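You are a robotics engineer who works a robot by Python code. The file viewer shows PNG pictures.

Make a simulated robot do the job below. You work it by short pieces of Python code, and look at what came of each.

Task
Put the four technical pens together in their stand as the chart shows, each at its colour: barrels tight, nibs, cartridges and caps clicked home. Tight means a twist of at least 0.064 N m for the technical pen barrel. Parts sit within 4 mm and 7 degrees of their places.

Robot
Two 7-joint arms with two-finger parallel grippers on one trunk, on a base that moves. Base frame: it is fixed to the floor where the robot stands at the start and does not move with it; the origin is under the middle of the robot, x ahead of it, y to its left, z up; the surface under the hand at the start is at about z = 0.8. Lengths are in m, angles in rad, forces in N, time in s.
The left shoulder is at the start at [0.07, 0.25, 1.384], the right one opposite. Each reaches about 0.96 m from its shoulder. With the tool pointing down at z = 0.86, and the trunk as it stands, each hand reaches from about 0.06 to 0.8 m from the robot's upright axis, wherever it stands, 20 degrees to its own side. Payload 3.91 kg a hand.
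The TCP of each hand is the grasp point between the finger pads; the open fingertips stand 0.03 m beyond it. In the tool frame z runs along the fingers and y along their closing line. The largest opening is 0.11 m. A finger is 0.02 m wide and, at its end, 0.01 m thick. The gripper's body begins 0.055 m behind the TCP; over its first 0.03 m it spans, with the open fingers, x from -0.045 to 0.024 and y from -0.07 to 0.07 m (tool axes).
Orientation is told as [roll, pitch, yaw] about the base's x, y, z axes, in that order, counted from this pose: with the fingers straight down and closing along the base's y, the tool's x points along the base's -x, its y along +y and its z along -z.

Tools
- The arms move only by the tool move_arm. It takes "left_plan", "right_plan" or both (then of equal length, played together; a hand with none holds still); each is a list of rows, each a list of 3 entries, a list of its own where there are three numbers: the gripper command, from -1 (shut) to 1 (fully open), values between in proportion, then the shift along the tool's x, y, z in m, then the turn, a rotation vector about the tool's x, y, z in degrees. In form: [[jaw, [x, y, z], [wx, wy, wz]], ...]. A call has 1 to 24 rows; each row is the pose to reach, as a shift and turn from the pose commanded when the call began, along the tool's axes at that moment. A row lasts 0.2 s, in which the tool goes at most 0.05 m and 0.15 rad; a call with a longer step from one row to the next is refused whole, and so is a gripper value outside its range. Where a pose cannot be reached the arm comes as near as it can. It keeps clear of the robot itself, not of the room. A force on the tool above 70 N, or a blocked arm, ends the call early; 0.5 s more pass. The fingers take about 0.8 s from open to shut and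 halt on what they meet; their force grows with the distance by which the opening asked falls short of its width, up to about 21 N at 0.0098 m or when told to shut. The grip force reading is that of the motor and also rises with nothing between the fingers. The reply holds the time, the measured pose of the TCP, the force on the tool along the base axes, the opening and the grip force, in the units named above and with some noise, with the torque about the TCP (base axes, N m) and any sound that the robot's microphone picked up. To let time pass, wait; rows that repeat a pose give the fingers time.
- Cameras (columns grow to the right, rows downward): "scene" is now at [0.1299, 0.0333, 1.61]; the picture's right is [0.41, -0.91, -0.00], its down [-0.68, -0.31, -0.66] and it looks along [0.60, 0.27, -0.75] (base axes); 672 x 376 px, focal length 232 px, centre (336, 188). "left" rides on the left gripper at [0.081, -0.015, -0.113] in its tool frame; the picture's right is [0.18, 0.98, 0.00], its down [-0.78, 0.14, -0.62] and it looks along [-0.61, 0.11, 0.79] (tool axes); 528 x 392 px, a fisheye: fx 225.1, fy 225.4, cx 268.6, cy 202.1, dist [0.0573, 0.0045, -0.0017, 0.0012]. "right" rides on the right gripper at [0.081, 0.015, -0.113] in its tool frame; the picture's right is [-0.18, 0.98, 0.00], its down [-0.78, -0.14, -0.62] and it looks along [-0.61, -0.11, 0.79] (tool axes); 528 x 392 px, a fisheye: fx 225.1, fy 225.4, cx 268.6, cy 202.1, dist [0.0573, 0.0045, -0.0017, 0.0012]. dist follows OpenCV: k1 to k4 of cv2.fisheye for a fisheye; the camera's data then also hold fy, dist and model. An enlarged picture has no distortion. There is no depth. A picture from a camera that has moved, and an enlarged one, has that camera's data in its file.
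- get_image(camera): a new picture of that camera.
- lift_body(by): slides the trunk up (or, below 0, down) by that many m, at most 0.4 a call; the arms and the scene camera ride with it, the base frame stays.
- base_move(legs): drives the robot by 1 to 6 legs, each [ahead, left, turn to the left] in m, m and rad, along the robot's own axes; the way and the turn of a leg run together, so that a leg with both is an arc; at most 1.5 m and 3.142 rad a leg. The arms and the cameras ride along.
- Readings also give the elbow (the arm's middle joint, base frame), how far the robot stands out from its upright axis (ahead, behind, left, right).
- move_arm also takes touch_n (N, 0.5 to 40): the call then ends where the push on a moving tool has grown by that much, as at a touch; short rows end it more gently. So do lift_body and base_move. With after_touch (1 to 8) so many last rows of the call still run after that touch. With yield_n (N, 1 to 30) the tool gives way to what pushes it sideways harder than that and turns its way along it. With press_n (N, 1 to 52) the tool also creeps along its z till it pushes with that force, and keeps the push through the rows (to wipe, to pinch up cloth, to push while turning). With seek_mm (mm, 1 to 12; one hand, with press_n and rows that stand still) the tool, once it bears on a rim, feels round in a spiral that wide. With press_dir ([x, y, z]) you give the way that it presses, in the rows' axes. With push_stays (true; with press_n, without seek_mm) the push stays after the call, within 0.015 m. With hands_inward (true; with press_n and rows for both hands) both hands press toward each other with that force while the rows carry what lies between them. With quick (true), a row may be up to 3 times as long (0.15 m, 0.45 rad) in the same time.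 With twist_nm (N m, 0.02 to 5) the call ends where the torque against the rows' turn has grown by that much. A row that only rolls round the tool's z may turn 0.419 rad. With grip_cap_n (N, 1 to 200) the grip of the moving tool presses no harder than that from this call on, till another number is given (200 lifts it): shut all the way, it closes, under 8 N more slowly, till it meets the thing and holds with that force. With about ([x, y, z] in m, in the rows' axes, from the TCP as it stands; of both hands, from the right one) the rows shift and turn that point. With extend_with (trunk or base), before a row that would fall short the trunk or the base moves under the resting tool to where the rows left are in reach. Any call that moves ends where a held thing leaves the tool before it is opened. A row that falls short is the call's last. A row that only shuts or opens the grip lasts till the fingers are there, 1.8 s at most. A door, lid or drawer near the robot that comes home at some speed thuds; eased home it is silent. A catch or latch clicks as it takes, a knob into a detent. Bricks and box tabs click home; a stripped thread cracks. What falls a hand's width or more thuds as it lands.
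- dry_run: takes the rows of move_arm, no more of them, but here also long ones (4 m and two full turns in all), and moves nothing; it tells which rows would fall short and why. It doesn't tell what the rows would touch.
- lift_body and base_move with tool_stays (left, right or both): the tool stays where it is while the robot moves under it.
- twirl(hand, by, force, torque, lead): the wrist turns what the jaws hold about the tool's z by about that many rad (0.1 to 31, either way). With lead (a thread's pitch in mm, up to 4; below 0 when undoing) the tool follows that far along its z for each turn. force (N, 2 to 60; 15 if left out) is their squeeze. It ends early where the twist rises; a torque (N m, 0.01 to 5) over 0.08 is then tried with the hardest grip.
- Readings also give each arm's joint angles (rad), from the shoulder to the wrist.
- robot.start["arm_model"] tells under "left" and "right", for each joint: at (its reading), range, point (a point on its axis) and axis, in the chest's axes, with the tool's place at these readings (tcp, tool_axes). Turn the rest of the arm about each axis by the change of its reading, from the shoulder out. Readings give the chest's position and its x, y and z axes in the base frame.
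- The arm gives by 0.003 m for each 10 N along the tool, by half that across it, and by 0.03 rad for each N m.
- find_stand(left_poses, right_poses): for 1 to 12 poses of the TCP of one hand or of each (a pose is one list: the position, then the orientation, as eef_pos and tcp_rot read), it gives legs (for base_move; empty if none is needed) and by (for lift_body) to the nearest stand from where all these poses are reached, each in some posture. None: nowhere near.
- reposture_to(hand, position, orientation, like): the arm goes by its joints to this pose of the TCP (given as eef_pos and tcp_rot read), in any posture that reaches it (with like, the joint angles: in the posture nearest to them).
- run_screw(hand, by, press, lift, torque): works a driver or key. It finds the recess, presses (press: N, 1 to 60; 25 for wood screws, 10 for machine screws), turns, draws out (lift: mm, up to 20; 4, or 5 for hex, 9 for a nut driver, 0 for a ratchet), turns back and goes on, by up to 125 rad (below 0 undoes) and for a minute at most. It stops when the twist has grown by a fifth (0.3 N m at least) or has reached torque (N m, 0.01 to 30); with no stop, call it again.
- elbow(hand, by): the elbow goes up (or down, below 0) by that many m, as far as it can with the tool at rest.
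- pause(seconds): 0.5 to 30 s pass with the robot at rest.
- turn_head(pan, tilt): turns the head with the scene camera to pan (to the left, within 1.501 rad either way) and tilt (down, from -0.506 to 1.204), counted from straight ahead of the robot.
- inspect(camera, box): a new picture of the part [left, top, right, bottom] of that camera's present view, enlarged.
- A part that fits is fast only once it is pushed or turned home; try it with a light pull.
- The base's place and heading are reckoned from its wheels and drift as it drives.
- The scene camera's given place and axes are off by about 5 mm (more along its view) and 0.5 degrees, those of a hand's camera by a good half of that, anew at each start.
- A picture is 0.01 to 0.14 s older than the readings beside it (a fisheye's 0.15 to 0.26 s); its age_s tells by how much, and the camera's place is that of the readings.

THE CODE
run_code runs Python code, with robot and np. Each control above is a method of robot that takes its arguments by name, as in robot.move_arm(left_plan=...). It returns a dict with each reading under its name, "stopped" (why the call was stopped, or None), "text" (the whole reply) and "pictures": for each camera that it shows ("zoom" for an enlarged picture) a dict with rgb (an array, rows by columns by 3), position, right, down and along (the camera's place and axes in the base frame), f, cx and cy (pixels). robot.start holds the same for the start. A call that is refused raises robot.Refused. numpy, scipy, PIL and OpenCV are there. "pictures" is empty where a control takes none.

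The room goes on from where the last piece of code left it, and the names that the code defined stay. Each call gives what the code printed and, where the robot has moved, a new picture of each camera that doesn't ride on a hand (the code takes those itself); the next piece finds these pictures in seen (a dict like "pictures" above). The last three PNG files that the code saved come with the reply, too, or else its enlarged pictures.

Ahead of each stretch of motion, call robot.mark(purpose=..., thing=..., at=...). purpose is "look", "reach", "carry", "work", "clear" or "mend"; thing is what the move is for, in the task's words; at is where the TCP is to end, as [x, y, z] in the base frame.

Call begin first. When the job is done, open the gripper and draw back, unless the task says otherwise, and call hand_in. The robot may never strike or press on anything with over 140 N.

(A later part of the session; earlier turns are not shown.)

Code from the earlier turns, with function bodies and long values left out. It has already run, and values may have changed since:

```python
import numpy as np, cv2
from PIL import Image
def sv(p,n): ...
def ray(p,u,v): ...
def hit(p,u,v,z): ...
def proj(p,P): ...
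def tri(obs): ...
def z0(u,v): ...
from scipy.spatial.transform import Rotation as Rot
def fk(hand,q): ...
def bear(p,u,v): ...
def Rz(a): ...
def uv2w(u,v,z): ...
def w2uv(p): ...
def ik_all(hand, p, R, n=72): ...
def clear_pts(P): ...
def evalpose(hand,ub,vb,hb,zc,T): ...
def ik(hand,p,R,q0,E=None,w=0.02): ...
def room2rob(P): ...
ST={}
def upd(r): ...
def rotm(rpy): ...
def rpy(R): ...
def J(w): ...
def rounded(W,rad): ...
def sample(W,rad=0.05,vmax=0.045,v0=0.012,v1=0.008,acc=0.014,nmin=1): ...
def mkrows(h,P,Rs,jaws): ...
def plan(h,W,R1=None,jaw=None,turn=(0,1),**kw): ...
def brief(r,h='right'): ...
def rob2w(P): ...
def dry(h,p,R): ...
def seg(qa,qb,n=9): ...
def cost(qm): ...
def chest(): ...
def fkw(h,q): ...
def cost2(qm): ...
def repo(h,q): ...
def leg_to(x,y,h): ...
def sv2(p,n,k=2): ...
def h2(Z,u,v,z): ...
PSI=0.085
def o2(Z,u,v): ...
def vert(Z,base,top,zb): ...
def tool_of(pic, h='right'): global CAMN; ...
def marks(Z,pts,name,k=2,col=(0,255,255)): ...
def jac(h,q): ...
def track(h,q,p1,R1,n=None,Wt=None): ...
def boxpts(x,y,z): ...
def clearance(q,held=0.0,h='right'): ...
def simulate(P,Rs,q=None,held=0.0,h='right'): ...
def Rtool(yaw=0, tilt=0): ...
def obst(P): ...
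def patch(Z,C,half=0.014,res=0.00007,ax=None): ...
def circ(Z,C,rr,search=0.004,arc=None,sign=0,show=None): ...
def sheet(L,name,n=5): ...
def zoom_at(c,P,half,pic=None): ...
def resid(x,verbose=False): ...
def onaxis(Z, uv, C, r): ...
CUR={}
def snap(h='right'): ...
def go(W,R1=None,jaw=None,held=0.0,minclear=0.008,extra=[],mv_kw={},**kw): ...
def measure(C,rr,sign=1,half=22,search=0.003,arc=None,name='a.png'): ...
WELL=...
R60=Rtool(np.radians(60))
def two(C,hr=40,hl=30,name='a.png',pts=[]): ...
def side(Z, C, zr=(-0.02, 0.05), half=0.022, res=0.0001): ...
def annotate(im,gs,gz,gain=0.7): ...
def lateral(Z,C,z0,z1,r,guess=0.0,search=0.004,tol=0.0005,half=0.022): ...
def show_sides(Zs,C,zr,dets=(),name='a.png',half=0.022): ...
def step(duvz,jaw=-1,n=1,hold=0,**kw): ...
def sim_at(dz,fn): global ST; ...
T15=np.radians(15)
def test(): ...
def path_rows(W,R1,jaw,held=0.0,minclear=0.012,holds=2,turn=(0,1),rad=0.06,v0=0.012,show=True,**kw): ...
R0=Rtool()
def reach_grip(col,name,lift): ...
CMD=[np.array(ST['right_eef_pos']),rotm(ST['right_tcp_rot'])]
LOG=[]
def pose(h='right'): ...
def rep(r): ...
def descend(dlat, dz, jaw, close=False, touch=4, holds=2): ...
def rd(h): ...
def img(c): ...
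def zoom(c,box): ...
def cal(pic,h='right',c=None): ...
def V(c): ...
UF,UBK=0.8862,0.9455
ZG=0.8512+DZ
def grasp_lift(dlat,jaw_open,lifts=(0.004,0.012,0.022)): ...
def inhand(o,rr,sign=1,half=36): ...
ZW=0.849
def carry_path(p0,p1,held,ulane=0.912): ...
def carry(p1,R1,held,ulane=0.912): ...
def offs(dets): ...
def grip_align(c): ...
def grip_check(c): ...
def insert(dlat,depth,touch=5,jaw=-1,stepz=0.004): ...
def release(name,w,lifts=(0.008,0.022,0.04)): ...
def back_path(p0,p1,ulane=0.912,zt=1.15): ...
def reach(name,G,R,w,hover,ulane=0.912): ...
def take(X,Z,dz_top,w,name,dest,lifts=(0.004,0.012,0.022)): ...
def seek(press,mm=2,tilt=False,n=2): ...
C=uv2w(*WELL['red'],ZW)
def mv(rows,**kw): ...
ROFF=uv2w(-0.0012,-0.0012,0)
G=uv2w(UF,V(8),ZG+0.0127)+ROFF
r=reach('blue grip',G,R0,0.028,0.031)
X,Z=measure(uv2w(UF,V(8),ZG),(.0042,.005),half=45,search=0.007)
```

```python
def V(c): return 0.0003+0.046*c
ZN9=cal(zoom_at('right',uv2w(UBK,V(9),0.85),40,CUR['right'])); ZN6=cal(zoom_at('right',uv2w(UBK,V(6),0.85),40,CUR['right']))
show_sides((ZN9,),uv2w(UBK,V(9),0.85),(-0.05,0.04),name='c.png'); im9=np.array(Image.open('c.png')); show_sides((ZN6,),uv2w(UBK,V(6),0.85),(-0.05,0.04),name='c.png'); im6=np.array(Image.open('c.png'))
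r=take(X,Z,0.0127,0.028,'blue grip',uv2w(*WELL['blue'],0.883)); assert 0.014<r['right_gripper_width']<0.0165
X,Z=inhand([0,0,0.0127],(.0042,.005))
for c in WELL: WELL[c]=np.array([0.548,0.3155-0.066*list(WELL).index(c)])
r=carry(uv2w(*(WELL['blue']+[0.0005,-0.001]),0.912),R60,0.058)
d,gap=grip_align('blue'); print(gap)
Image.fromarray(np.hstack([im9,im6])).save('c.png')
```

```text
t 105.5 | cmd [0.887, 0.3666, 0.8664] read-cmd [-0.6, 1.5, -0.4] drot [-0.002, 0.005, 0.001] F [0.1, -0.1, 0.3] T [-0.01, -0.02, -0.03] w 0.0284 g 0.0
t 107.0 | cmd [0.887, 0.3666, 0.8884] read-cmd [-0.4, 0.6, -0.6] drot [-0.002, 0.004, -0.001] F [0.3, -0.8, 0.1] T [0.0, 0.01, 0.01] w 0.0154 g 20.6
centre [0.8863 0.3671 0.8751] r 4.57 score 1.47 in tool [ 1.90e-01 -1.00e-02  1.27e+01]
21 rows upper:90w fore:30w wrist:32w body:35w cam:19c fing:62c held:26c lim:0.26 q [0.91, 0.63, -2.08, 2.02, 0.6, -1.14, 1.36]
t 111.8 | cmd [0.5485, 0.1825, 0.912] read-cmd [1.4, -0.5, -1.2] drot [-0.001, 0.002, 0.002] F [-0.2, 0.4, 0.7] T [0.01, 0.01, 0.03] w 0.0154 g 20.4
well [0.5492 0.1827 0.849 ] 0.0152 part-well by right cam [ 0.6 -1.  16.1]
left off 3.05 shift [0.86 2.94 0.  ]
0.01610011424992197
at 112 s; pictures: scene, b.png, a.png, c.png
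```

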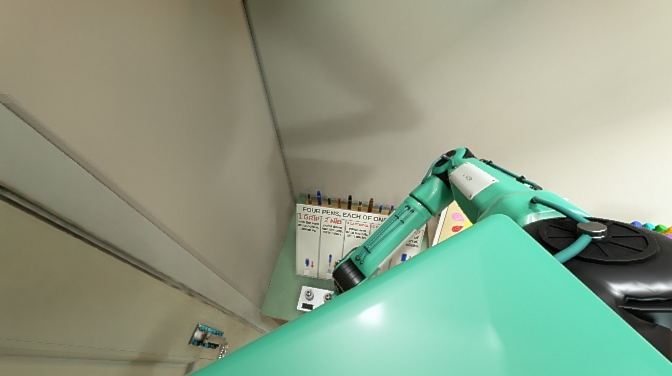

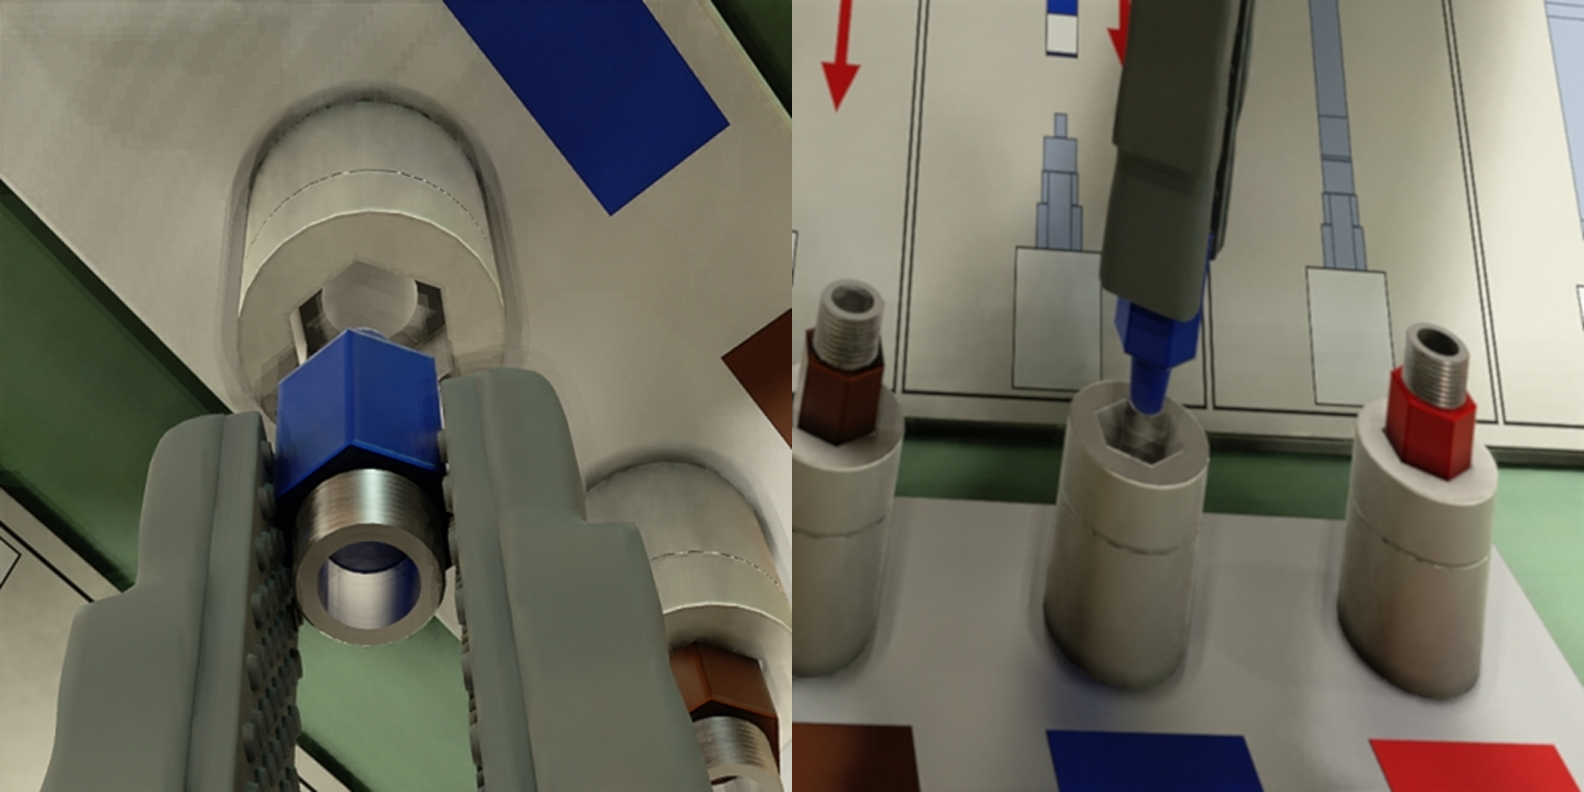

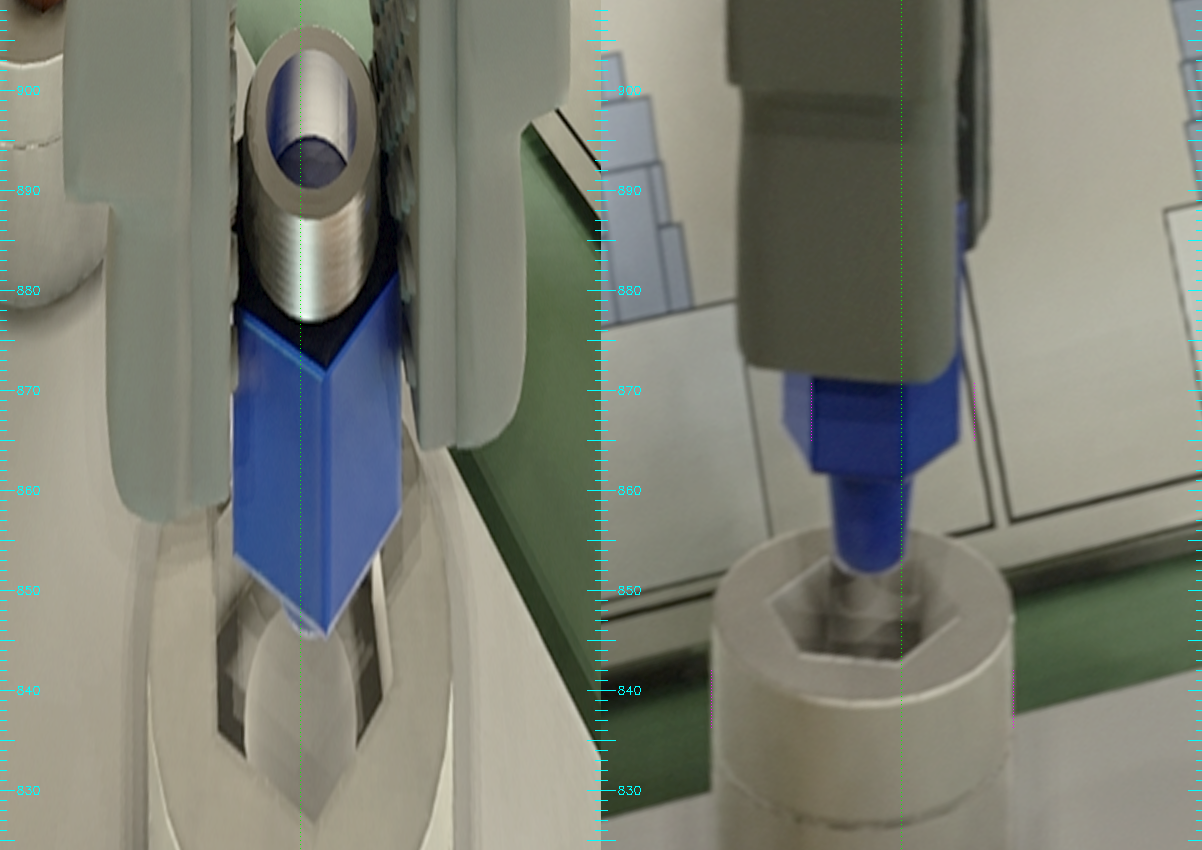

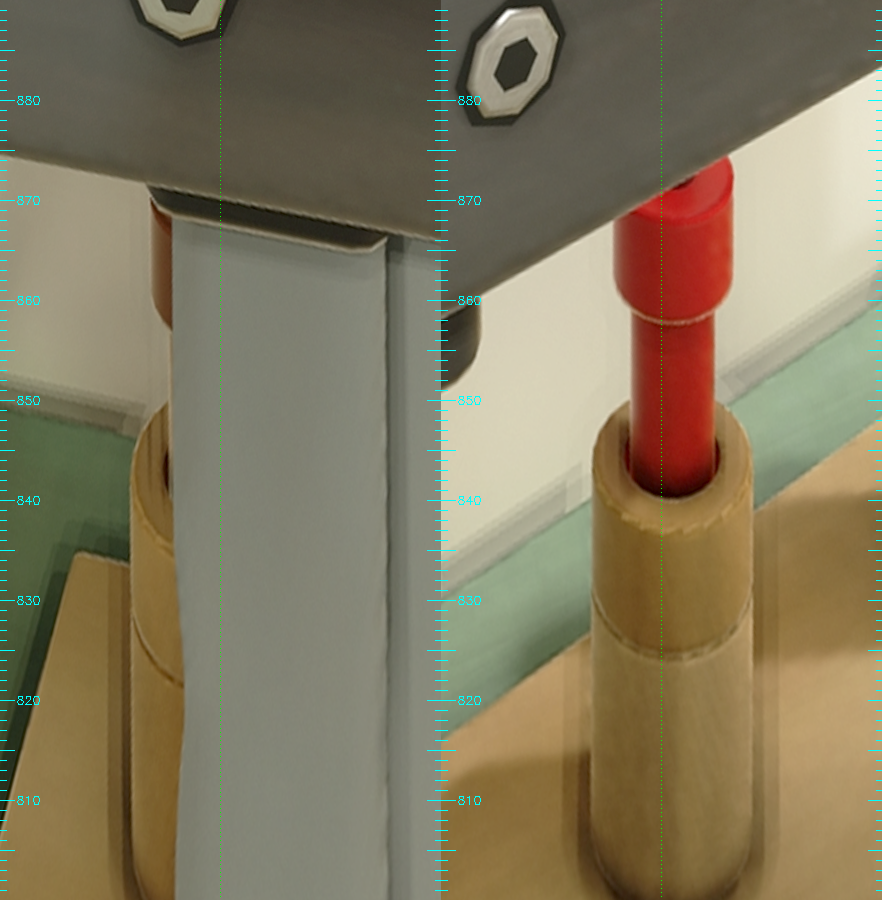

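```python
BIAS=uv2w(-0.0006,0.0008,0)
r=insert(uv2w(-0.0006,0.001,0)+BIAS,gap+0.0155)
if r['right_eef_pos'][2]>0.8855:
    robot.mark(purpose='work',thing='blue grip',at=uv2w(*WELL['blue'],0.883).tolist()); r=seek(8,2)
print(r['right_eef_pos'])
C=uv2w(*WELL['blue'],ZW); A,B=two(C+[0,0,0.012],38,30,'b.png')
```

```text
t 113.8 | cmd [0.5473, 0.1843, 0.8951] read-cmd [1.1, 1.0, -1.2] drot [-0.001, 0.002, 0.002] F [0.9, 0.0, 0.0] T [-0.03, 0.01, 0.01] w 0.0154 g 21.3
   >> stopped in row 7 (right hand): the force on the tool changed by as much as was asked; the commanded pose now lies on the row's line, as far along as the tool got
t 118.7 | cmd [0.5475, 0.1837, 0.8842] read-cmd [0.0, 0.0, 0.0] drot [0.0, 0.0, 0.0] F [1.3, -0.1, 0.4] T [-0.01, -0.07, -0.01] w 0.0154 g 21.4
   >> the right tool went since the first touch: [0.0004, -0.0012, -0.0116]
   >> stopped in row 2 (right hand): it sank and bears again, or is held from two sides; the commanded pose is now the measured one
[0.5299, 0.2295, 0.8842]
at 119 s; pictures: scene, b.png
```

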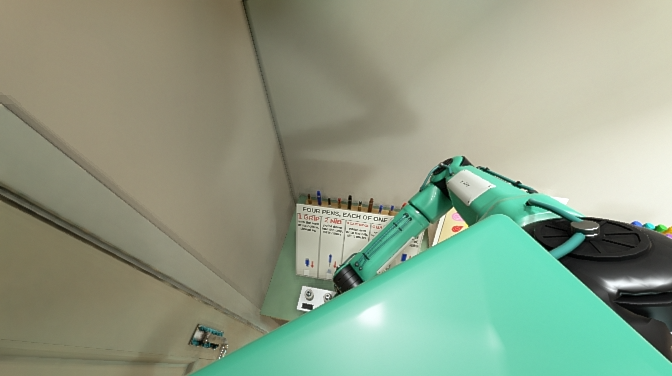

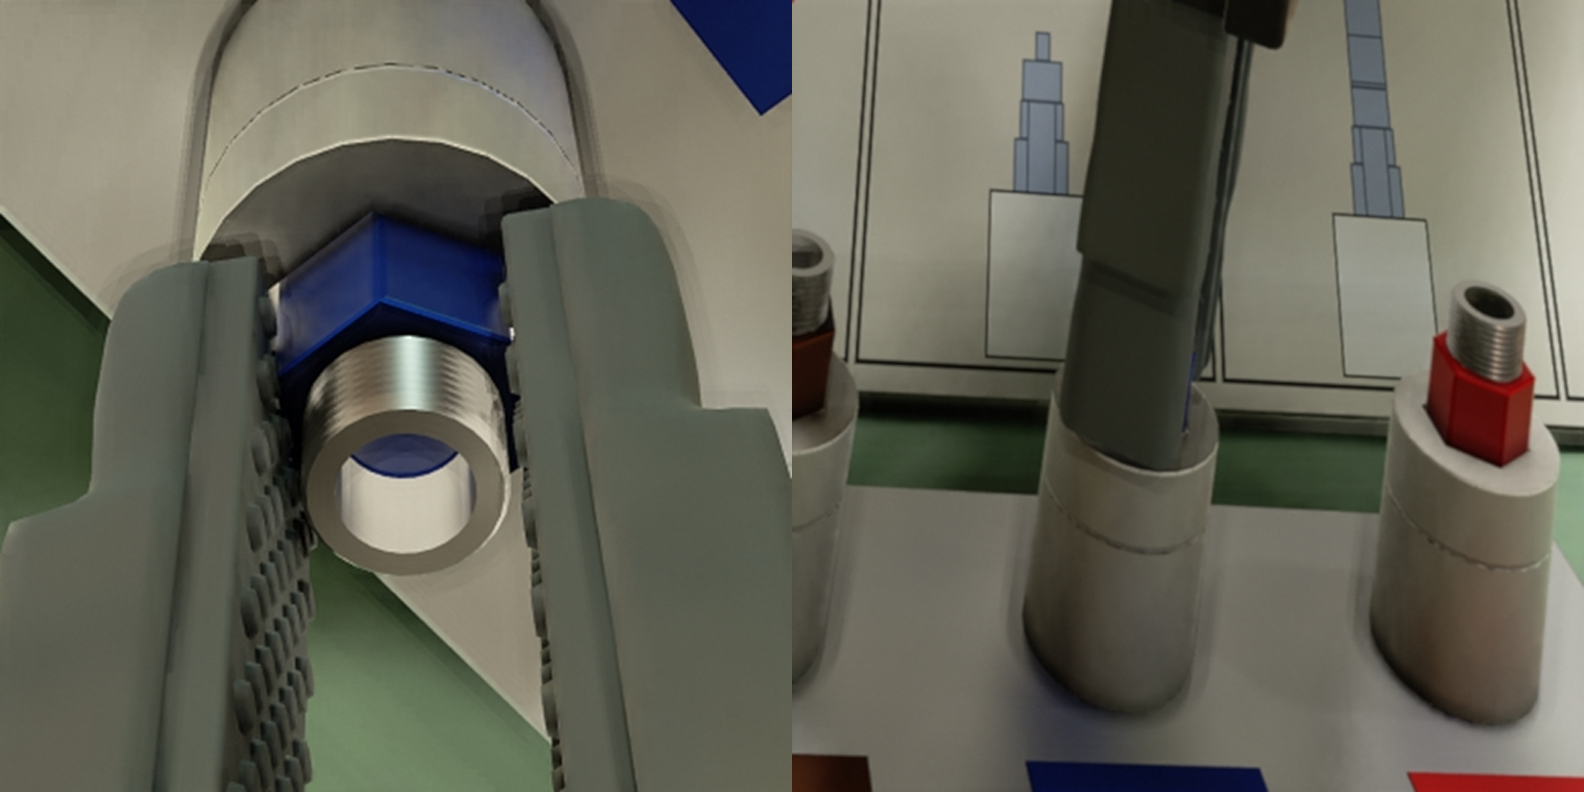

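```python
r=release('blue grip',0.025)
snap('left'); ZC=cal(zoom_at('left',uv2w(0.66,0.2,0.88),62,CUR['left']),'left')
e_up=uv2w(0.142,0,0.272); e_up/=np.linalg.norm(e_up); im,g,_,_=patch(ZC,uv2w(0.622,0.17,0.8)+e_up*0.10,half=0.16,res=0.00025,ax=(-Rz(PSI)[:,1],-e_up)); Image.fromarray(im[200:1100]).save('c.png')
RT=Rtool(0,T15); RT60=Rtool(np.radians(60),T15)
ZHEAD=0.871
def gpose(u,v,ztip,R): return uv2w(u,v,ztip)-0.03*R[:,2]
G=gpose(UBK,V(6),ZHEAD-0.0075,RT); r=reach('red nib',G,RT,0.025,0.024,ulane=0.932)
ZA=cal(zoom_at('right',uv2w(UBK,V(6),0.865),40,CUR['right'])); sh=[]
X,r_,s=circ(ZA,uv2w(UBK,V(6),ZHEAD),(.0054,.0064),0.006,show=sh); p,R=ZA['tool']; print(w2uv(X),r_,s,R.T@(X-p))
Image.fromarray(np.hstack([cv2.resize(ZA['rgb'],(700,700)),cv2.resize(sh[0],(700,700))])).save('a.png'); sv2(CUR['right'],'b.png')
```

```text
t 120.8 | cmd [0.5475, 0.1837, 0.9242] read-cmd [-0.8, 0.8, -2.7] drot [0.0, 0.0, 0.0] F [0.3, -0.1, -0.2] T [0.01, -0.01, 0.01] w 0.0251 g 0.1
20 rows upper:99w fore:53w wrist:34w body:24w cam:17c fing:36w held:40w lim:0.19 q [1.03, 0.6, -1.73, 1.2, 0.96, -0.96, 1.53]
t 126.1 | cmd [0.9377, 0.2763, 0.9165] read-cmd [0.7, -0.2, 0.1] drot [0.0, -0.001, 0.003] F [-0.7, -0.7, -0.3] T [0.02, 0.02, -0.01] w 0.0251 g 0.0
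[0.94682145 0.27607278 0.871     ] 0.0060527741806257005 1.0096709275311353 [ 3.75281575e-03 -7.87232205e-05  4.62134252e-02]
at 126 s; pictures: scene, c.png, a.png, b.png
```

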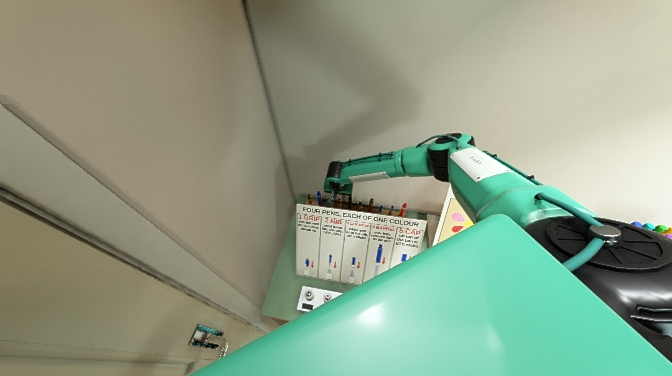

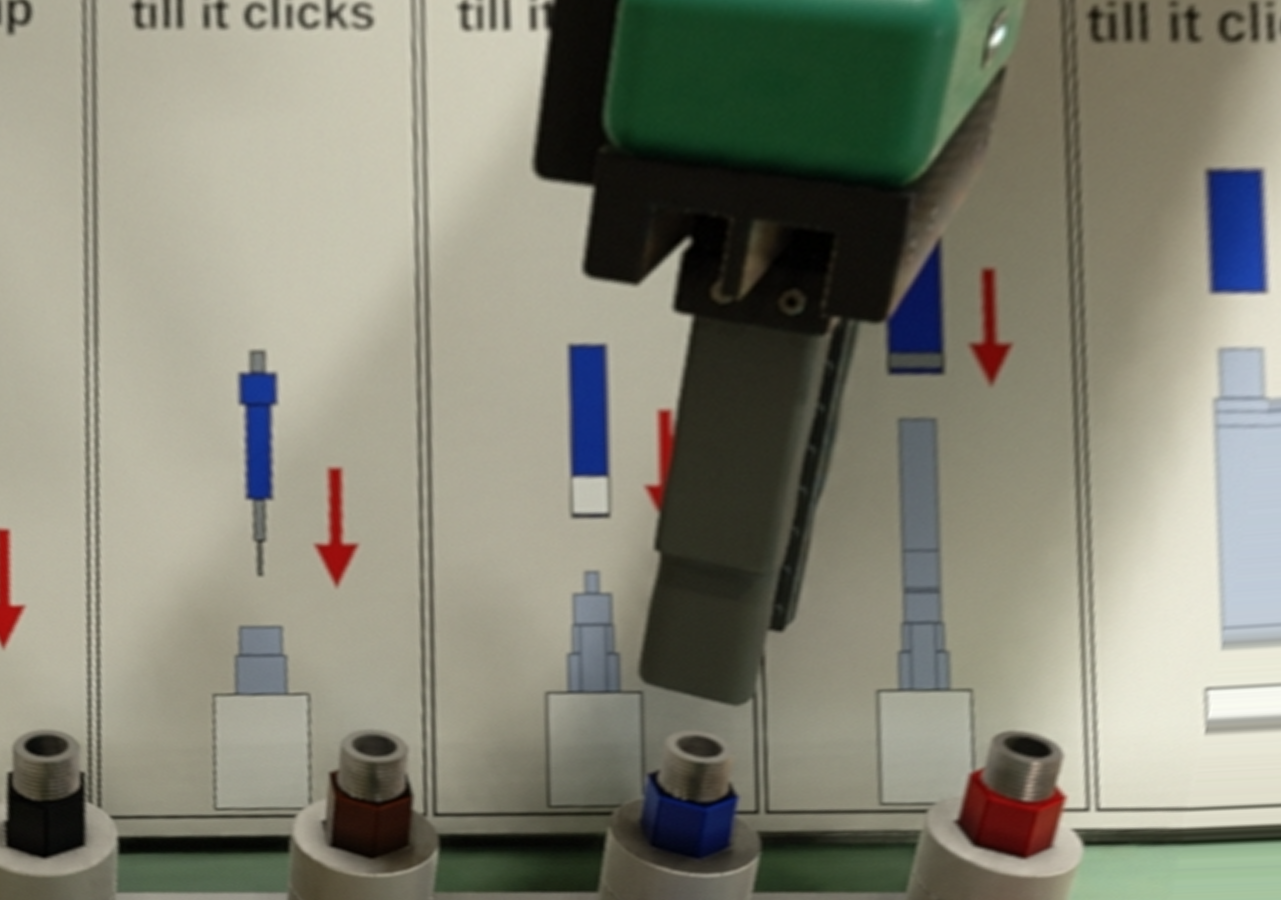

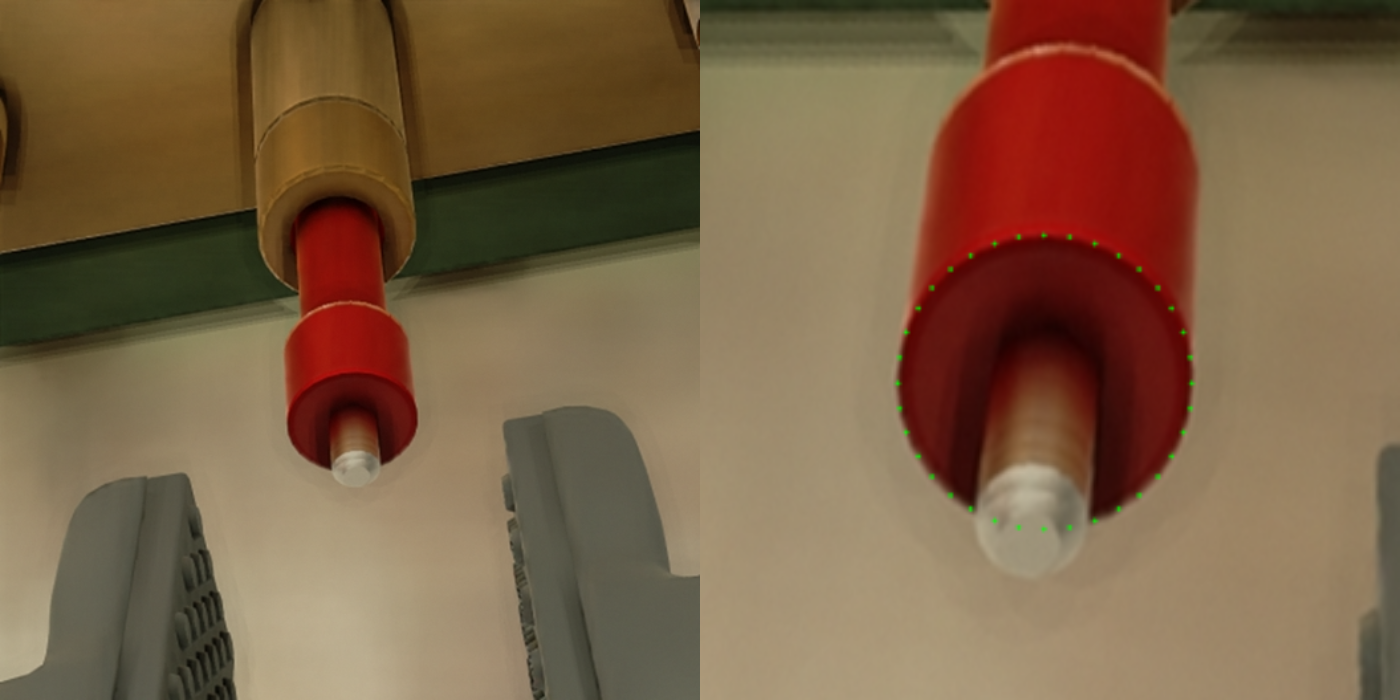

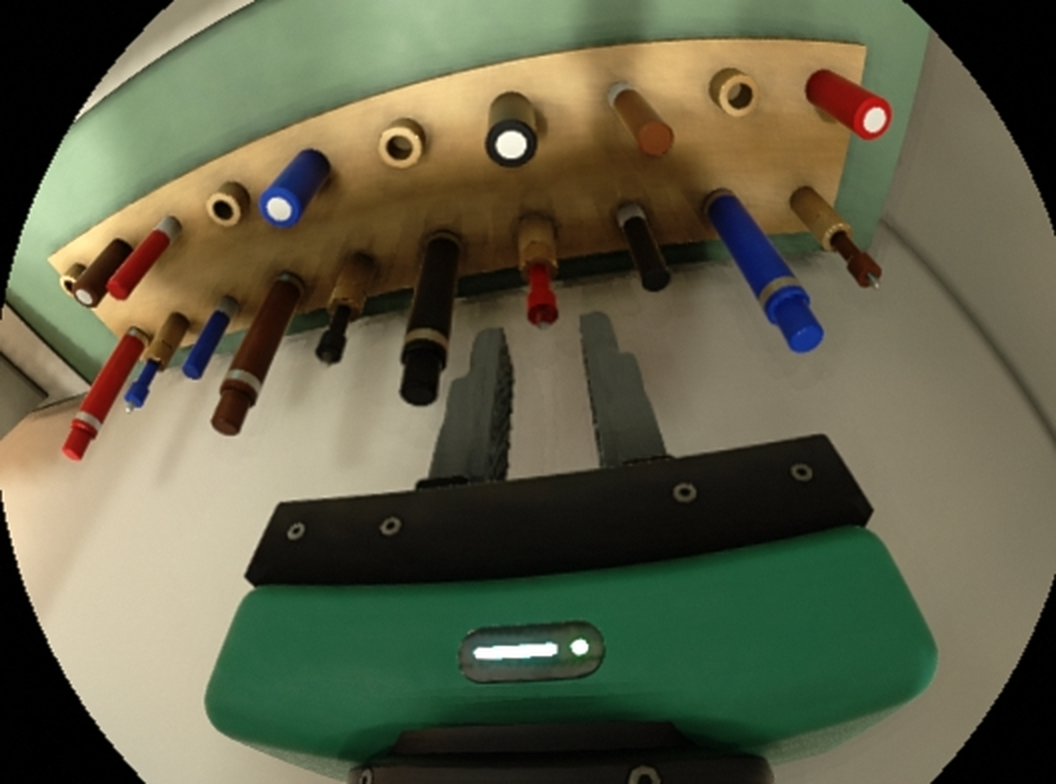

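```python
def rack_height(cols,ztop=0.8465):
    Pm=[];sh=[]
    for c in cols:
        C_=uv2w(UF,V(c),ztop); Z=cal(zoom_at('right',C_,22,CUR['right'])); X_,r_,s=circ(Z,C_,(.0046,.0054),0.005,sign=-1); Pm.append(w2uv(X_)); 
    Pm=np.array(Pm); k=np.linalg.norm(Pm[-1]-Pm[0])/(0.04648*(cols[-1]-cols[0])); hcam=Z['position'][2]-ztop
    print(np.round(Pm,4).tolist(),'scale',round(k,4),'-> rack is higher than assumed by',round(hcam*(1-1/k)*1e3,2),'mm'); return hcam*(1-1/k)
e=rack_height([4,6,9]); rack_height([4,6])
for n,c,z,rr_ in(('blue barrel',8,0.9025,(.0055,.007)),('black barrel',5,0.9025,(.0055,.007)),('brown barrel',3,0.9025,(.0055,.007)),('black cart',7,0.861,(.005,.0064)),('brown nib',9,.871,(.0054,.0064)),('black nib',4,.871,(.0054,.0064))):
    C_=uv2w(UBK,V(c),z); Z_=cal(zoom_at('right',C_,26,CUR['right'])); X_,r_,s=circ(Z_,C_,rr_,0.006,show=sh); print(n,np.round(w2uv(X_),4),round(r_*1e3,2))
sheet(sh,'a.png',4)
```

```text
[[0.8879, 0.1832, 0.8465], [0.8877, 0.276, 0.8465], [0.8874, 0.415, 0.8465]] scale 0.9973 -> rack is higher than assumed by -0.42 mm
[[0.8879, 0.1832, 0.8465], [0.8877, 0.276, 0.8465]] scale 0.9985 -> rack is higher than assumed by -0.23 mm
blue barrel [0.9461 0.3693 0.9025] 6.26
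black barrel [0.9467 0.2294 0.9025] 6.24
brown barrel [0.947  0.1358 0.9025] 6.21
black cart [0.9458 0.3225 0.861 ] 5.99
brown nib [0.9465 0.4161 0.871 ] 6.06
black nib [0.9467 0.1828 0.871 ] 6.14
at 126 s; pictures: a.png
```

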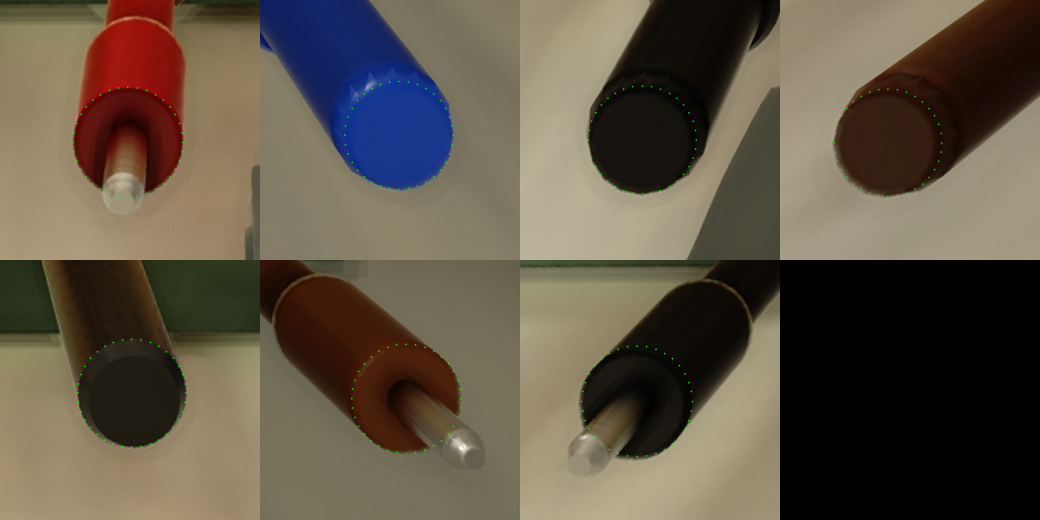

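```python
ZHEAD=0.8715; ZBAR=0.903; ZCART=0.8612; ZCAP=0.8463; UF,UBK=0.887,0.946
def take2(X,overlap,w,name,dest,lifts,dx=0.0):
    # X: top centre of the part; the fingertips' edge goes to its axis, overlap below the top
    p,R=rd('right'); tip=p+0.03*R[:,2]; o=X-[0,0,overlap]-tip+R[:,0]*dx*[1,1,0]
    r=descend(o,-o[2],J(w),holds=0); assert not r['stopped']
    robot.mark(purpose='carry',thing=name,at=dest.tolist())
    return grasp_lift(np.zeros(3),J(w),lifts)
X,r_,s=circ(ZA,uv2w(UBK,V(6),ZHEAD),(.0054,.0064),0.006)
r=take2(X,0.0075,0.025,'red nib',gpose(*WELL['red'],0.8725,RT60),(0.004,0.014,0.028,0.044))
def look_held(zoff,rr,sign=0,half=40,arc=None):
    p,R=rd('right'); C_=p+0.03*R[:,2]+[0,0,zoff]; Z=cal(zoom_at('right',C_-[0,0,0.012],half,CUR['right'])); sh=[]
    X_,r_,s=circ(Z,C_,rr,0.003,sign=sign,show=sh,arc=arc); print('held top from fingertip',np.round(w2uv(X_-p-0.03*R[:,2])*1e3,2),'r',round(r_*1e3,2))
    Image.fromarray(np.hstack([cv2.resize(Z['rgb'],(700,700)),cv2.resize(sh[0],(700,700))])).save('a.png'); return X_,Z
X,Z=look_held(0.0075,(.0054,.0064))
```

```text
t 127.8 | cmd [0.9379, 0.2763, 0.8928] read-cmd [-0.1, 1.0, -1.9] drot [0.0, -0.001, 0.003] F [0.1, -0.5, -1.0] T [0.04, 0.02, 0.0] w 0.0251 g 0.0
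t 129.5 | cmd [0.9379, 0.2763, 0.9368] read-cmd [-0.1, -0.5, -1.5] drot [-0.0, 0.001, 0.003] F [0.2, 0.5, 0.3] T [-0.03, 0.01, -0.01] w 0.0109 g 21.0
held top from fingertip [ 1.23 -0.24  7.5 ] r 6.06
at 129 s; pictures: scene, a.png
```

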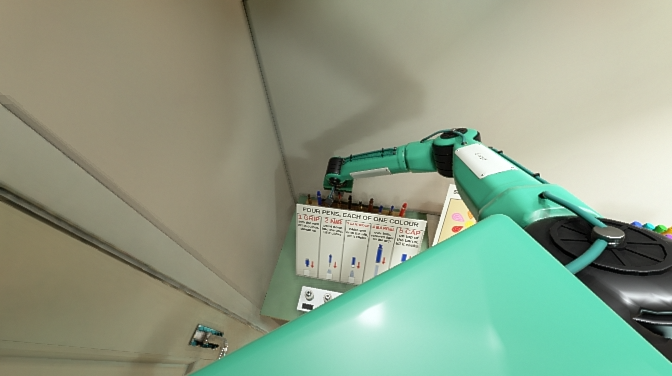

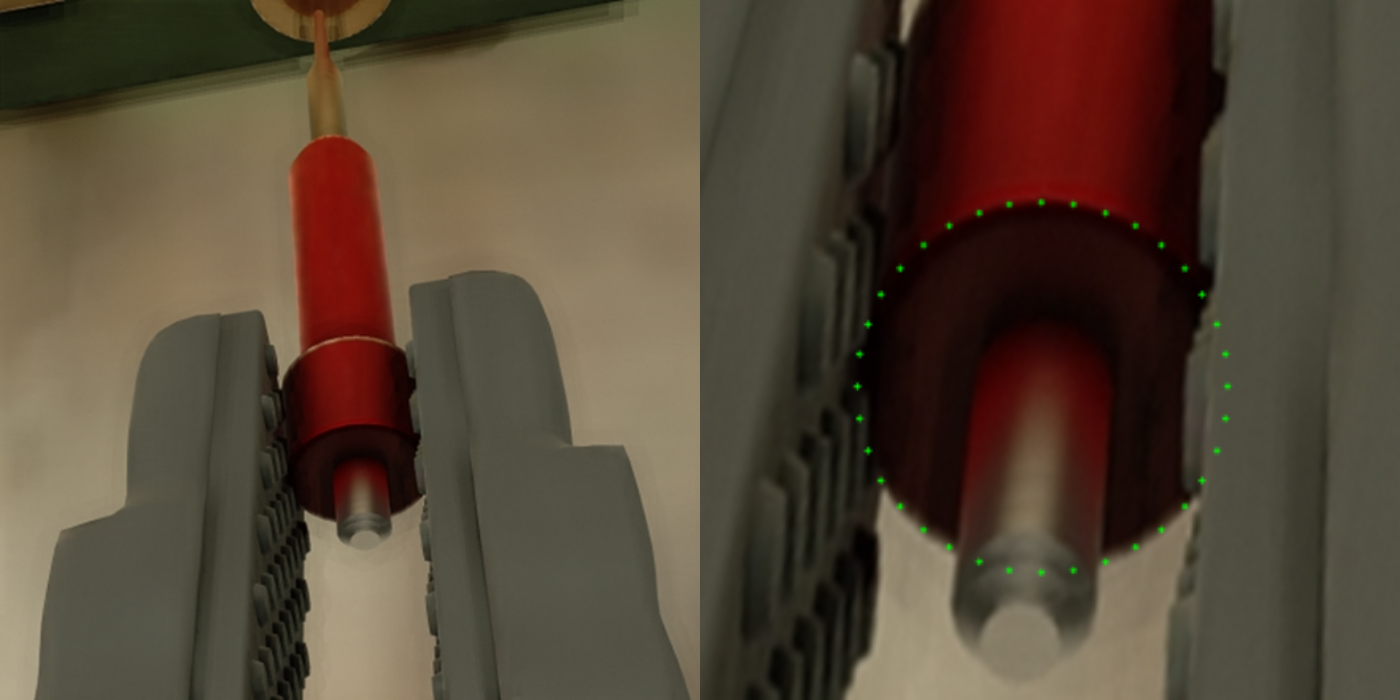

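```python
ZGT=0.870
p1=gpose(*(WELL['red']+[0,-0.0005]),0.932,RT60)
r=carry(p1,RT60,0.087,ulane=0.934)
C=uv2w(*WELL['red'],ZGT); A,B=two(C+[0,0,0.035],55,42,'b.png')
show_sides((A,B),C,(-0.025,0.085),half=0.025)
```

```text
20 rows upper:99w fore:56w wrist:37w body:28w cam:19c fing:39w held:31c lim:-0.03 q [0.82, 0.9, -2.15, 2.28, 0.07, -1.16, 1.5]
Traceback (most recent call last):
  File "code76", line 4, in <module>
    r=carry(p1,RT60,0.087,ulane=0.934)
  File "code61", line 11, in carry
    return mv(path_rows(W,R1,-1,held=held-0.02,turn=(0.42,0.9),rad=[0.025,0.06,0.06,0.06,0.045]))
              ~~~~~~~~~^^^^^^^^^^^^^^^^^^^^^^^^^^^^^^^^^^^^^^^^^^^^^^^^^^^^^^^^^^^^^^^^^^^^^^^^^
  File "code57", line 8, in path_rows
    assert float(s.split('lim:')[1])>0.03,'limit'
           ^^^^^^^^^^^^^^^^^^^^^^^^^^^^^^
AssertionError: limit
at 129 s; pictures: none, as the robot has not moved
```

```python
def carry_path(p0,p1,held,ulane=0.912):
    a,b=w2uv(p0),w2uv(p1); zt=1.072+0.035+max(held,0.03)
    f=lambda t:a[1]+t*(b[1]-a[1])
    W=[(ulane,a[1],max(a[2]+0.04,0.935)),(ulane,f(0.05),zt-0.11),(0.83,f(0.3),zt),(0.715,f(0.6),zt),(b[0]+0.004,f(0.99),min(zt-0.04,b[2]+0.038)),b]
    return [uv2w(*w) for w in W]
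def carry(p1,R1,held,ulane=0.912):
    W=carry_path(pose()[0],p1,held,ulane)
    return mv(path_rows(W,R1,-1,held=held-0.02,turn=(0.42,0.92),rad=[0.025,0.06,0.06,0.06,0.03],v0=0.018))
r=carry(p1,RT60,0.087,ulane=0.934)
C=uv2w(*WELL['red'],ZGT); A,B=two(C+[0,0,0.035],55,42,'b.png')
show_sides((A,B),C,(-0.025,0.085),half=0.025)
```

```text
20 rows upper:99w fore:57w wrist:38w body:28w cam:18c fing:40w held:29c lim:0.02 q [0.8, 0.91, -2.14, 2.28, 0.07, -1.16, 1.49]
Traceback (most recent call last):
  File "code77", line 10, in <module>
    r=carry(p1,RT60,0.087,ulane=0.934)
  File "code77", line 9, in carry
    return mv(path_rows(W,R1,-1,held=held-0.02,turn=(0.42,0.92),rad=[0.025,0.06,0.06,0.06,0.03],v0=0.018))
              ~~~~~~~~~^^^^^^^^^^^^^^^^^^^^^^^^^^^^^^^^^^^^^^^^^^^^^^^^^^^^^^^^^^^^^^^^^^^^^^^^^^^^^^^^^^
  File "code57", line 8, in path_rows
    assert float(s.split('lim:')[1])>0.03,'limit'
           ^^^^^^^^^^^^^^^^^^^^^^^^^^^^^^
AssertionError: limit
at 129 s; pictures: none, as the robot has not moved
```

```python
def profile(W,R1,turn,rad):
    P,Rs,jw=plan('right',W,R1,jaw=-1,turn=turn,rad=rad,v0=0.018,v1=0.002,vmax=0.044,acc=0.013); q=np.array(ST['right_joint angles']); c,A_=chest(); off=fkw('right',q)[0]-pose()[0]
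    for p,R in zip(P,Rs):
        q=track('right',q,A_.T@(p+off-c),A_.T@R); print(np.round(w2uv(p),3),np.round(q,2))
profile(carry_path(pose()[0],p1,0.087,0.934),RT60,(0.42,0.92),[0.025,0.06,0.06,0.06,0.03])
```

```text
[0.936 0.276 0.954] [ 1.08  0.66 -1.72  1.31  0.97 -1.03  1.55]
[0.934 0.276 0.983] [ 1.11  0.69 -1.71  1.39  0.98 -1.08  1.56]
[0.934 0.273 1.025] [ 1.17  0.74 -1.7   1.48  1.   -1.14  1.57]
[0.929 0.268 1.066] [ 1.22  0.79 -1.68  1.58  1.03 -1.21  1.57]
[0.912 0.26  1.103] [ 1.26  0.84 -1.67  1.7   1.05 -1.28  1.61]
[0.887 0.249 1.134] [ 1.3   0.89 -1.66  1.82  1.06 -1.34  1.66]
[0.858 0.238 1.163] [ 1.33  0.94 -1.65  1.95  1.07 -1.41  1.72]
[0.825 0.224 1.184] [ 1.35  0.97 -1.64  2.07  1.08 -1.47  1.79]
[0.788 0.208 1.193] [ 1.35  1.02 -1.65  2.21  1.06 -1.47  1.76]
[0.75  0.192 1.192] [ 1.34  1.05 -1.67  2.33  1.02 -1.47  1.73]
[0.713 0.176 1.18 ] [ 1.3   1.07 -1.72  2.42  0.93 -1.45  1.69]
[0.682 0.164 1.155] [ 1.24  1.08 -1.79  2.48  0.8  -1.41  1.65]
[0.656 0.154 1.125] [ 1.16  1.07 -1.86  2.49  0.66 -1.36  1.6 ]
[0.629 0.143 1.094] [ 1.09  1.05 -1.94  2.49  0.51 -1.32  1.55]
[0.603 0.133 1.063] [ 1.02  1.03 -2.01  2.47  0.37 -1.27  1.5 ]
[0.577 0.123 1.032] [ 0.95  0.99 -2.08  2.44  0.24 -1.23  1.46]
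[0.554 0.114 1.002] [ 0.88  0.95 -2.13  2.38  0.14 -1.2   1.45]
[0.546 0.111 0.977] [ 0.83  0.92 -2.14  2.32  0.09 -1.18  1.48]
[0.544 0.11  0.963] [ 0.81  0.91 -2.14  2.29  0.07 -1.17  1.49]
[0.544 0.11  0.961] [ 0.8   0.91 -2.14  2.28  0.07 -1.16  1.49]
at 129 s; pictures: none, as the robot has not moved
```

```python
def carry_path(p0,p1,held,ulane=0.912,vmin=0.22):
    a,b=w2uv(p0),w2uv(p1); zt=1.072+0.035+max(held,0.03)
    vm=max(a[1]+0.6*(b[1]-a[1]),vmin); f=lambda t:a[1]+t*(vm-a[1])
    W=[(ulane,a[1],max(a[2]+0.04,0.935)),(ulane,f(0.08),zt-0.11),(0.83,f(0.55),zt),(0.715,vm,zt),(b[0]+0.004,b[1]+0.02*(vm-b[1]),min(zt-0.04,b[2]+0.04)),b]
    return [uv2w(*w) for w in W]
def carry(p1,R1,held,ulane=0.912,vmin=0.22):
    W=carry_path(pose()[0],p1,held,ulane,vmin)
    return mv(path_rows(W,R1,-1,held=held-0.02,turn=(0.42,0.92),rad=[0.025,0.06,0.06,0.06,0.03],v0=0.018))
r=carry(p1,RT60,0.087,ulane=0.934)
C=uv2w(*WELL['red'],ZGT); A,B=two(C+[0,0,0.035],55,42,'b.png')
show_sides((A,B),C,(-0.025,0.085),half=0.025)
```

```text
20 rows upper:98w fore:57w wrist:38w body:28w cam:18c fing:40w held:29c lim:0.05 q [0.83, 0.9, -2.17, 2.28, 0.06, -1.16, 1.51]
t 133.9 | cmd [0.5441, 0.1103, 0.961] read-cmd [0.7, -0.9, -2.0] drot [0.003, -0.003, -0.004] F [-0.5, -0.3, 0.5] T [0.0, 0.0, 0.0] w 0.0109 g 21.3
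at 134 s; pictures: scene, b.png, a.png
```

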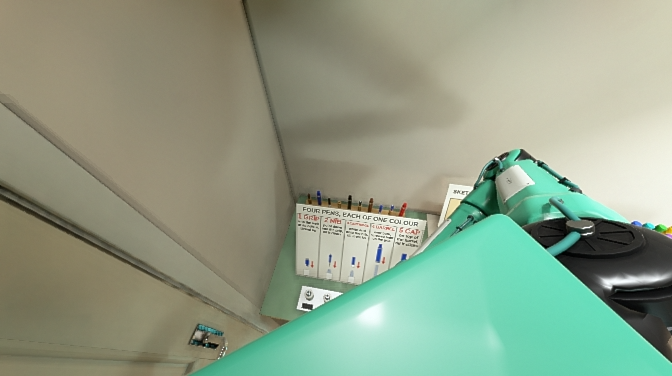

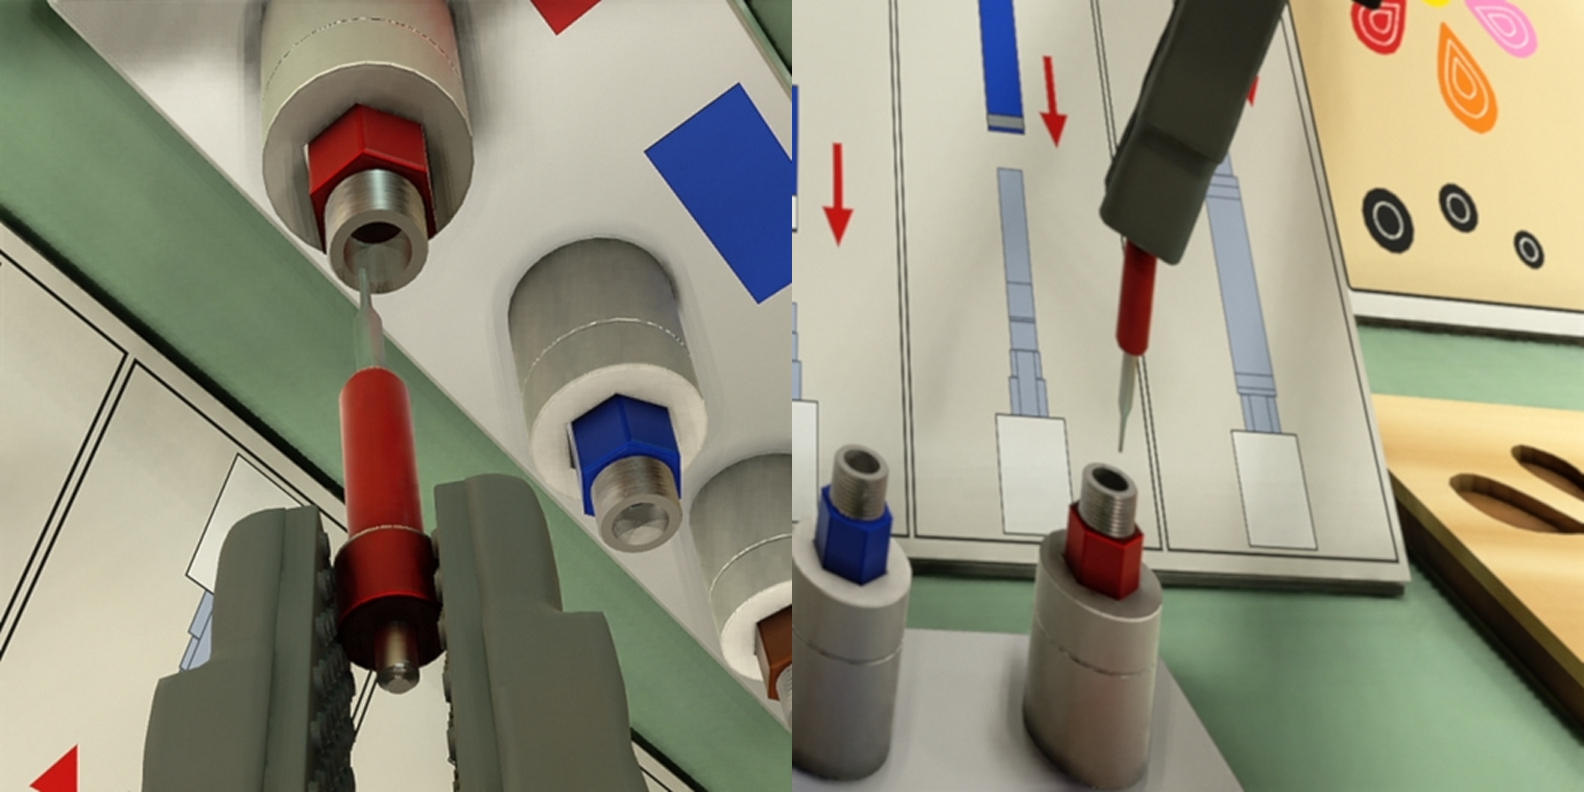

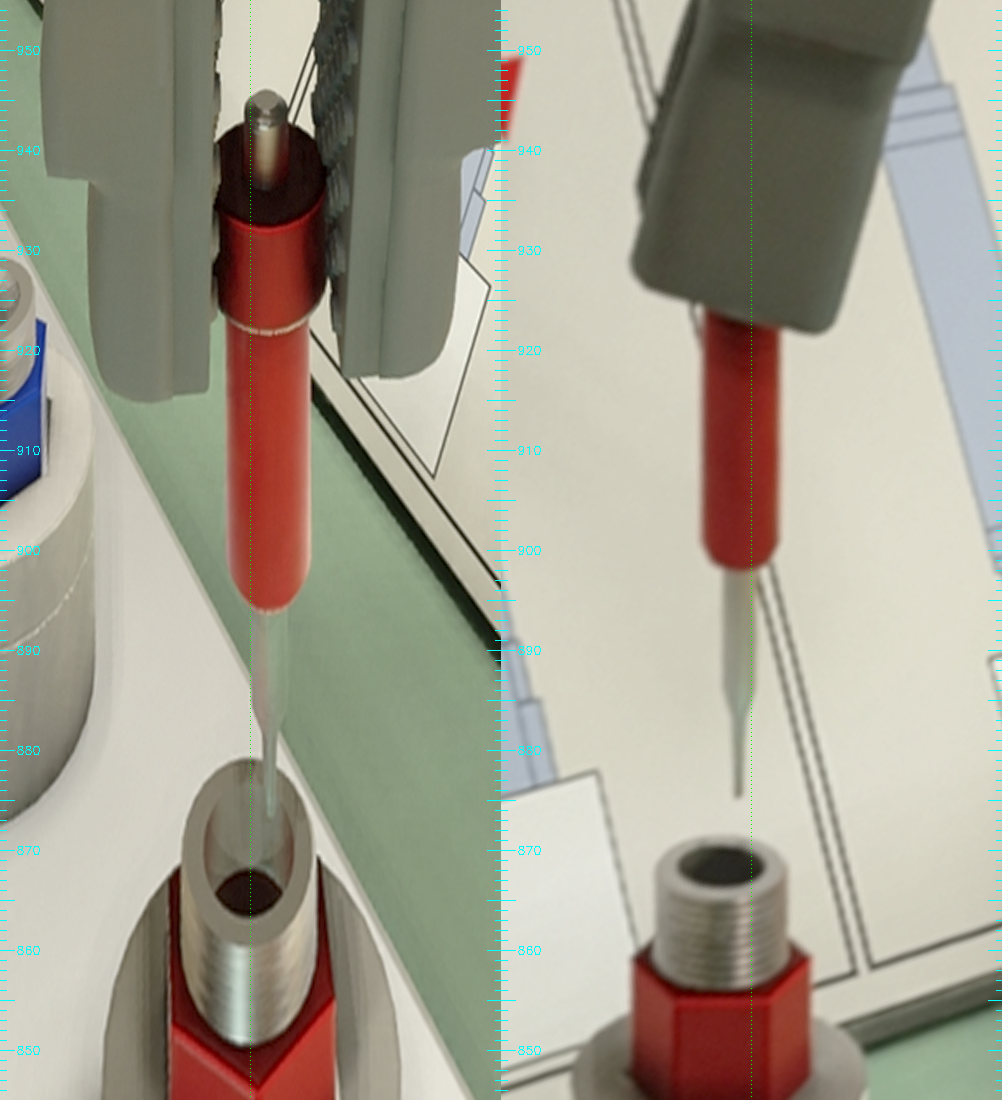

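```python
def shift(A,B,C,o0,o1):
    d=offs([(side(A,C,(0,.001))[3],o0*1e-3),(side(B,C,(0,.001))[3],o1*1e-3)]); print('shift',np.round(w2uv(d)*1e3,2)); return d
def descend(dlat,dz,jaw,close=False,touch=4,holds=2):
    p,R=pose(); a=p+np.r_[dlat[:2],0]; L=np.linalg.norm(dlat[:2])
    P=[a-[0,0,min(0.002,dz/4)]] if L<0.004 else [p+np.r_[dlat[:2]*0.6,0],a-[0,0,0.001]]
    z=(p-P[-1])[2]; n=max(1,int(np.ceil((dz-z)/0.005)))
    P+=[a-[0,0,z+(dz-z)*(i+1)/n] for i in range(n)]
    rows=mkrows('right',P,[R]*len(P),[jaw]*len(P)); rows+=[rows[-1]]*holds
    return mv(rows,touch_n=touch)
r=descend(shift(A,B,C,2.15,1.6),0.0278,-1,touch=3)
A,B=two(C+[0,0,0.015],42,30,'b.png'); show_sides((A,B),C,(-0.02,0.05),half=0.02)
```

```text
shift [-0.93  2.4   0.  ]
t 135.9 | cmd [0.5432, 0.1127, 0.9332] read-cmd [0.2, 0.1, -1.7] drot [0.003, -0.003, -0.004] F [0.1, 0.4, 0.3] T [0.04, 0.01, -0.02] w 0.0109 g 20.9
at 136 s; pictures: scene, b.png, a.png
```

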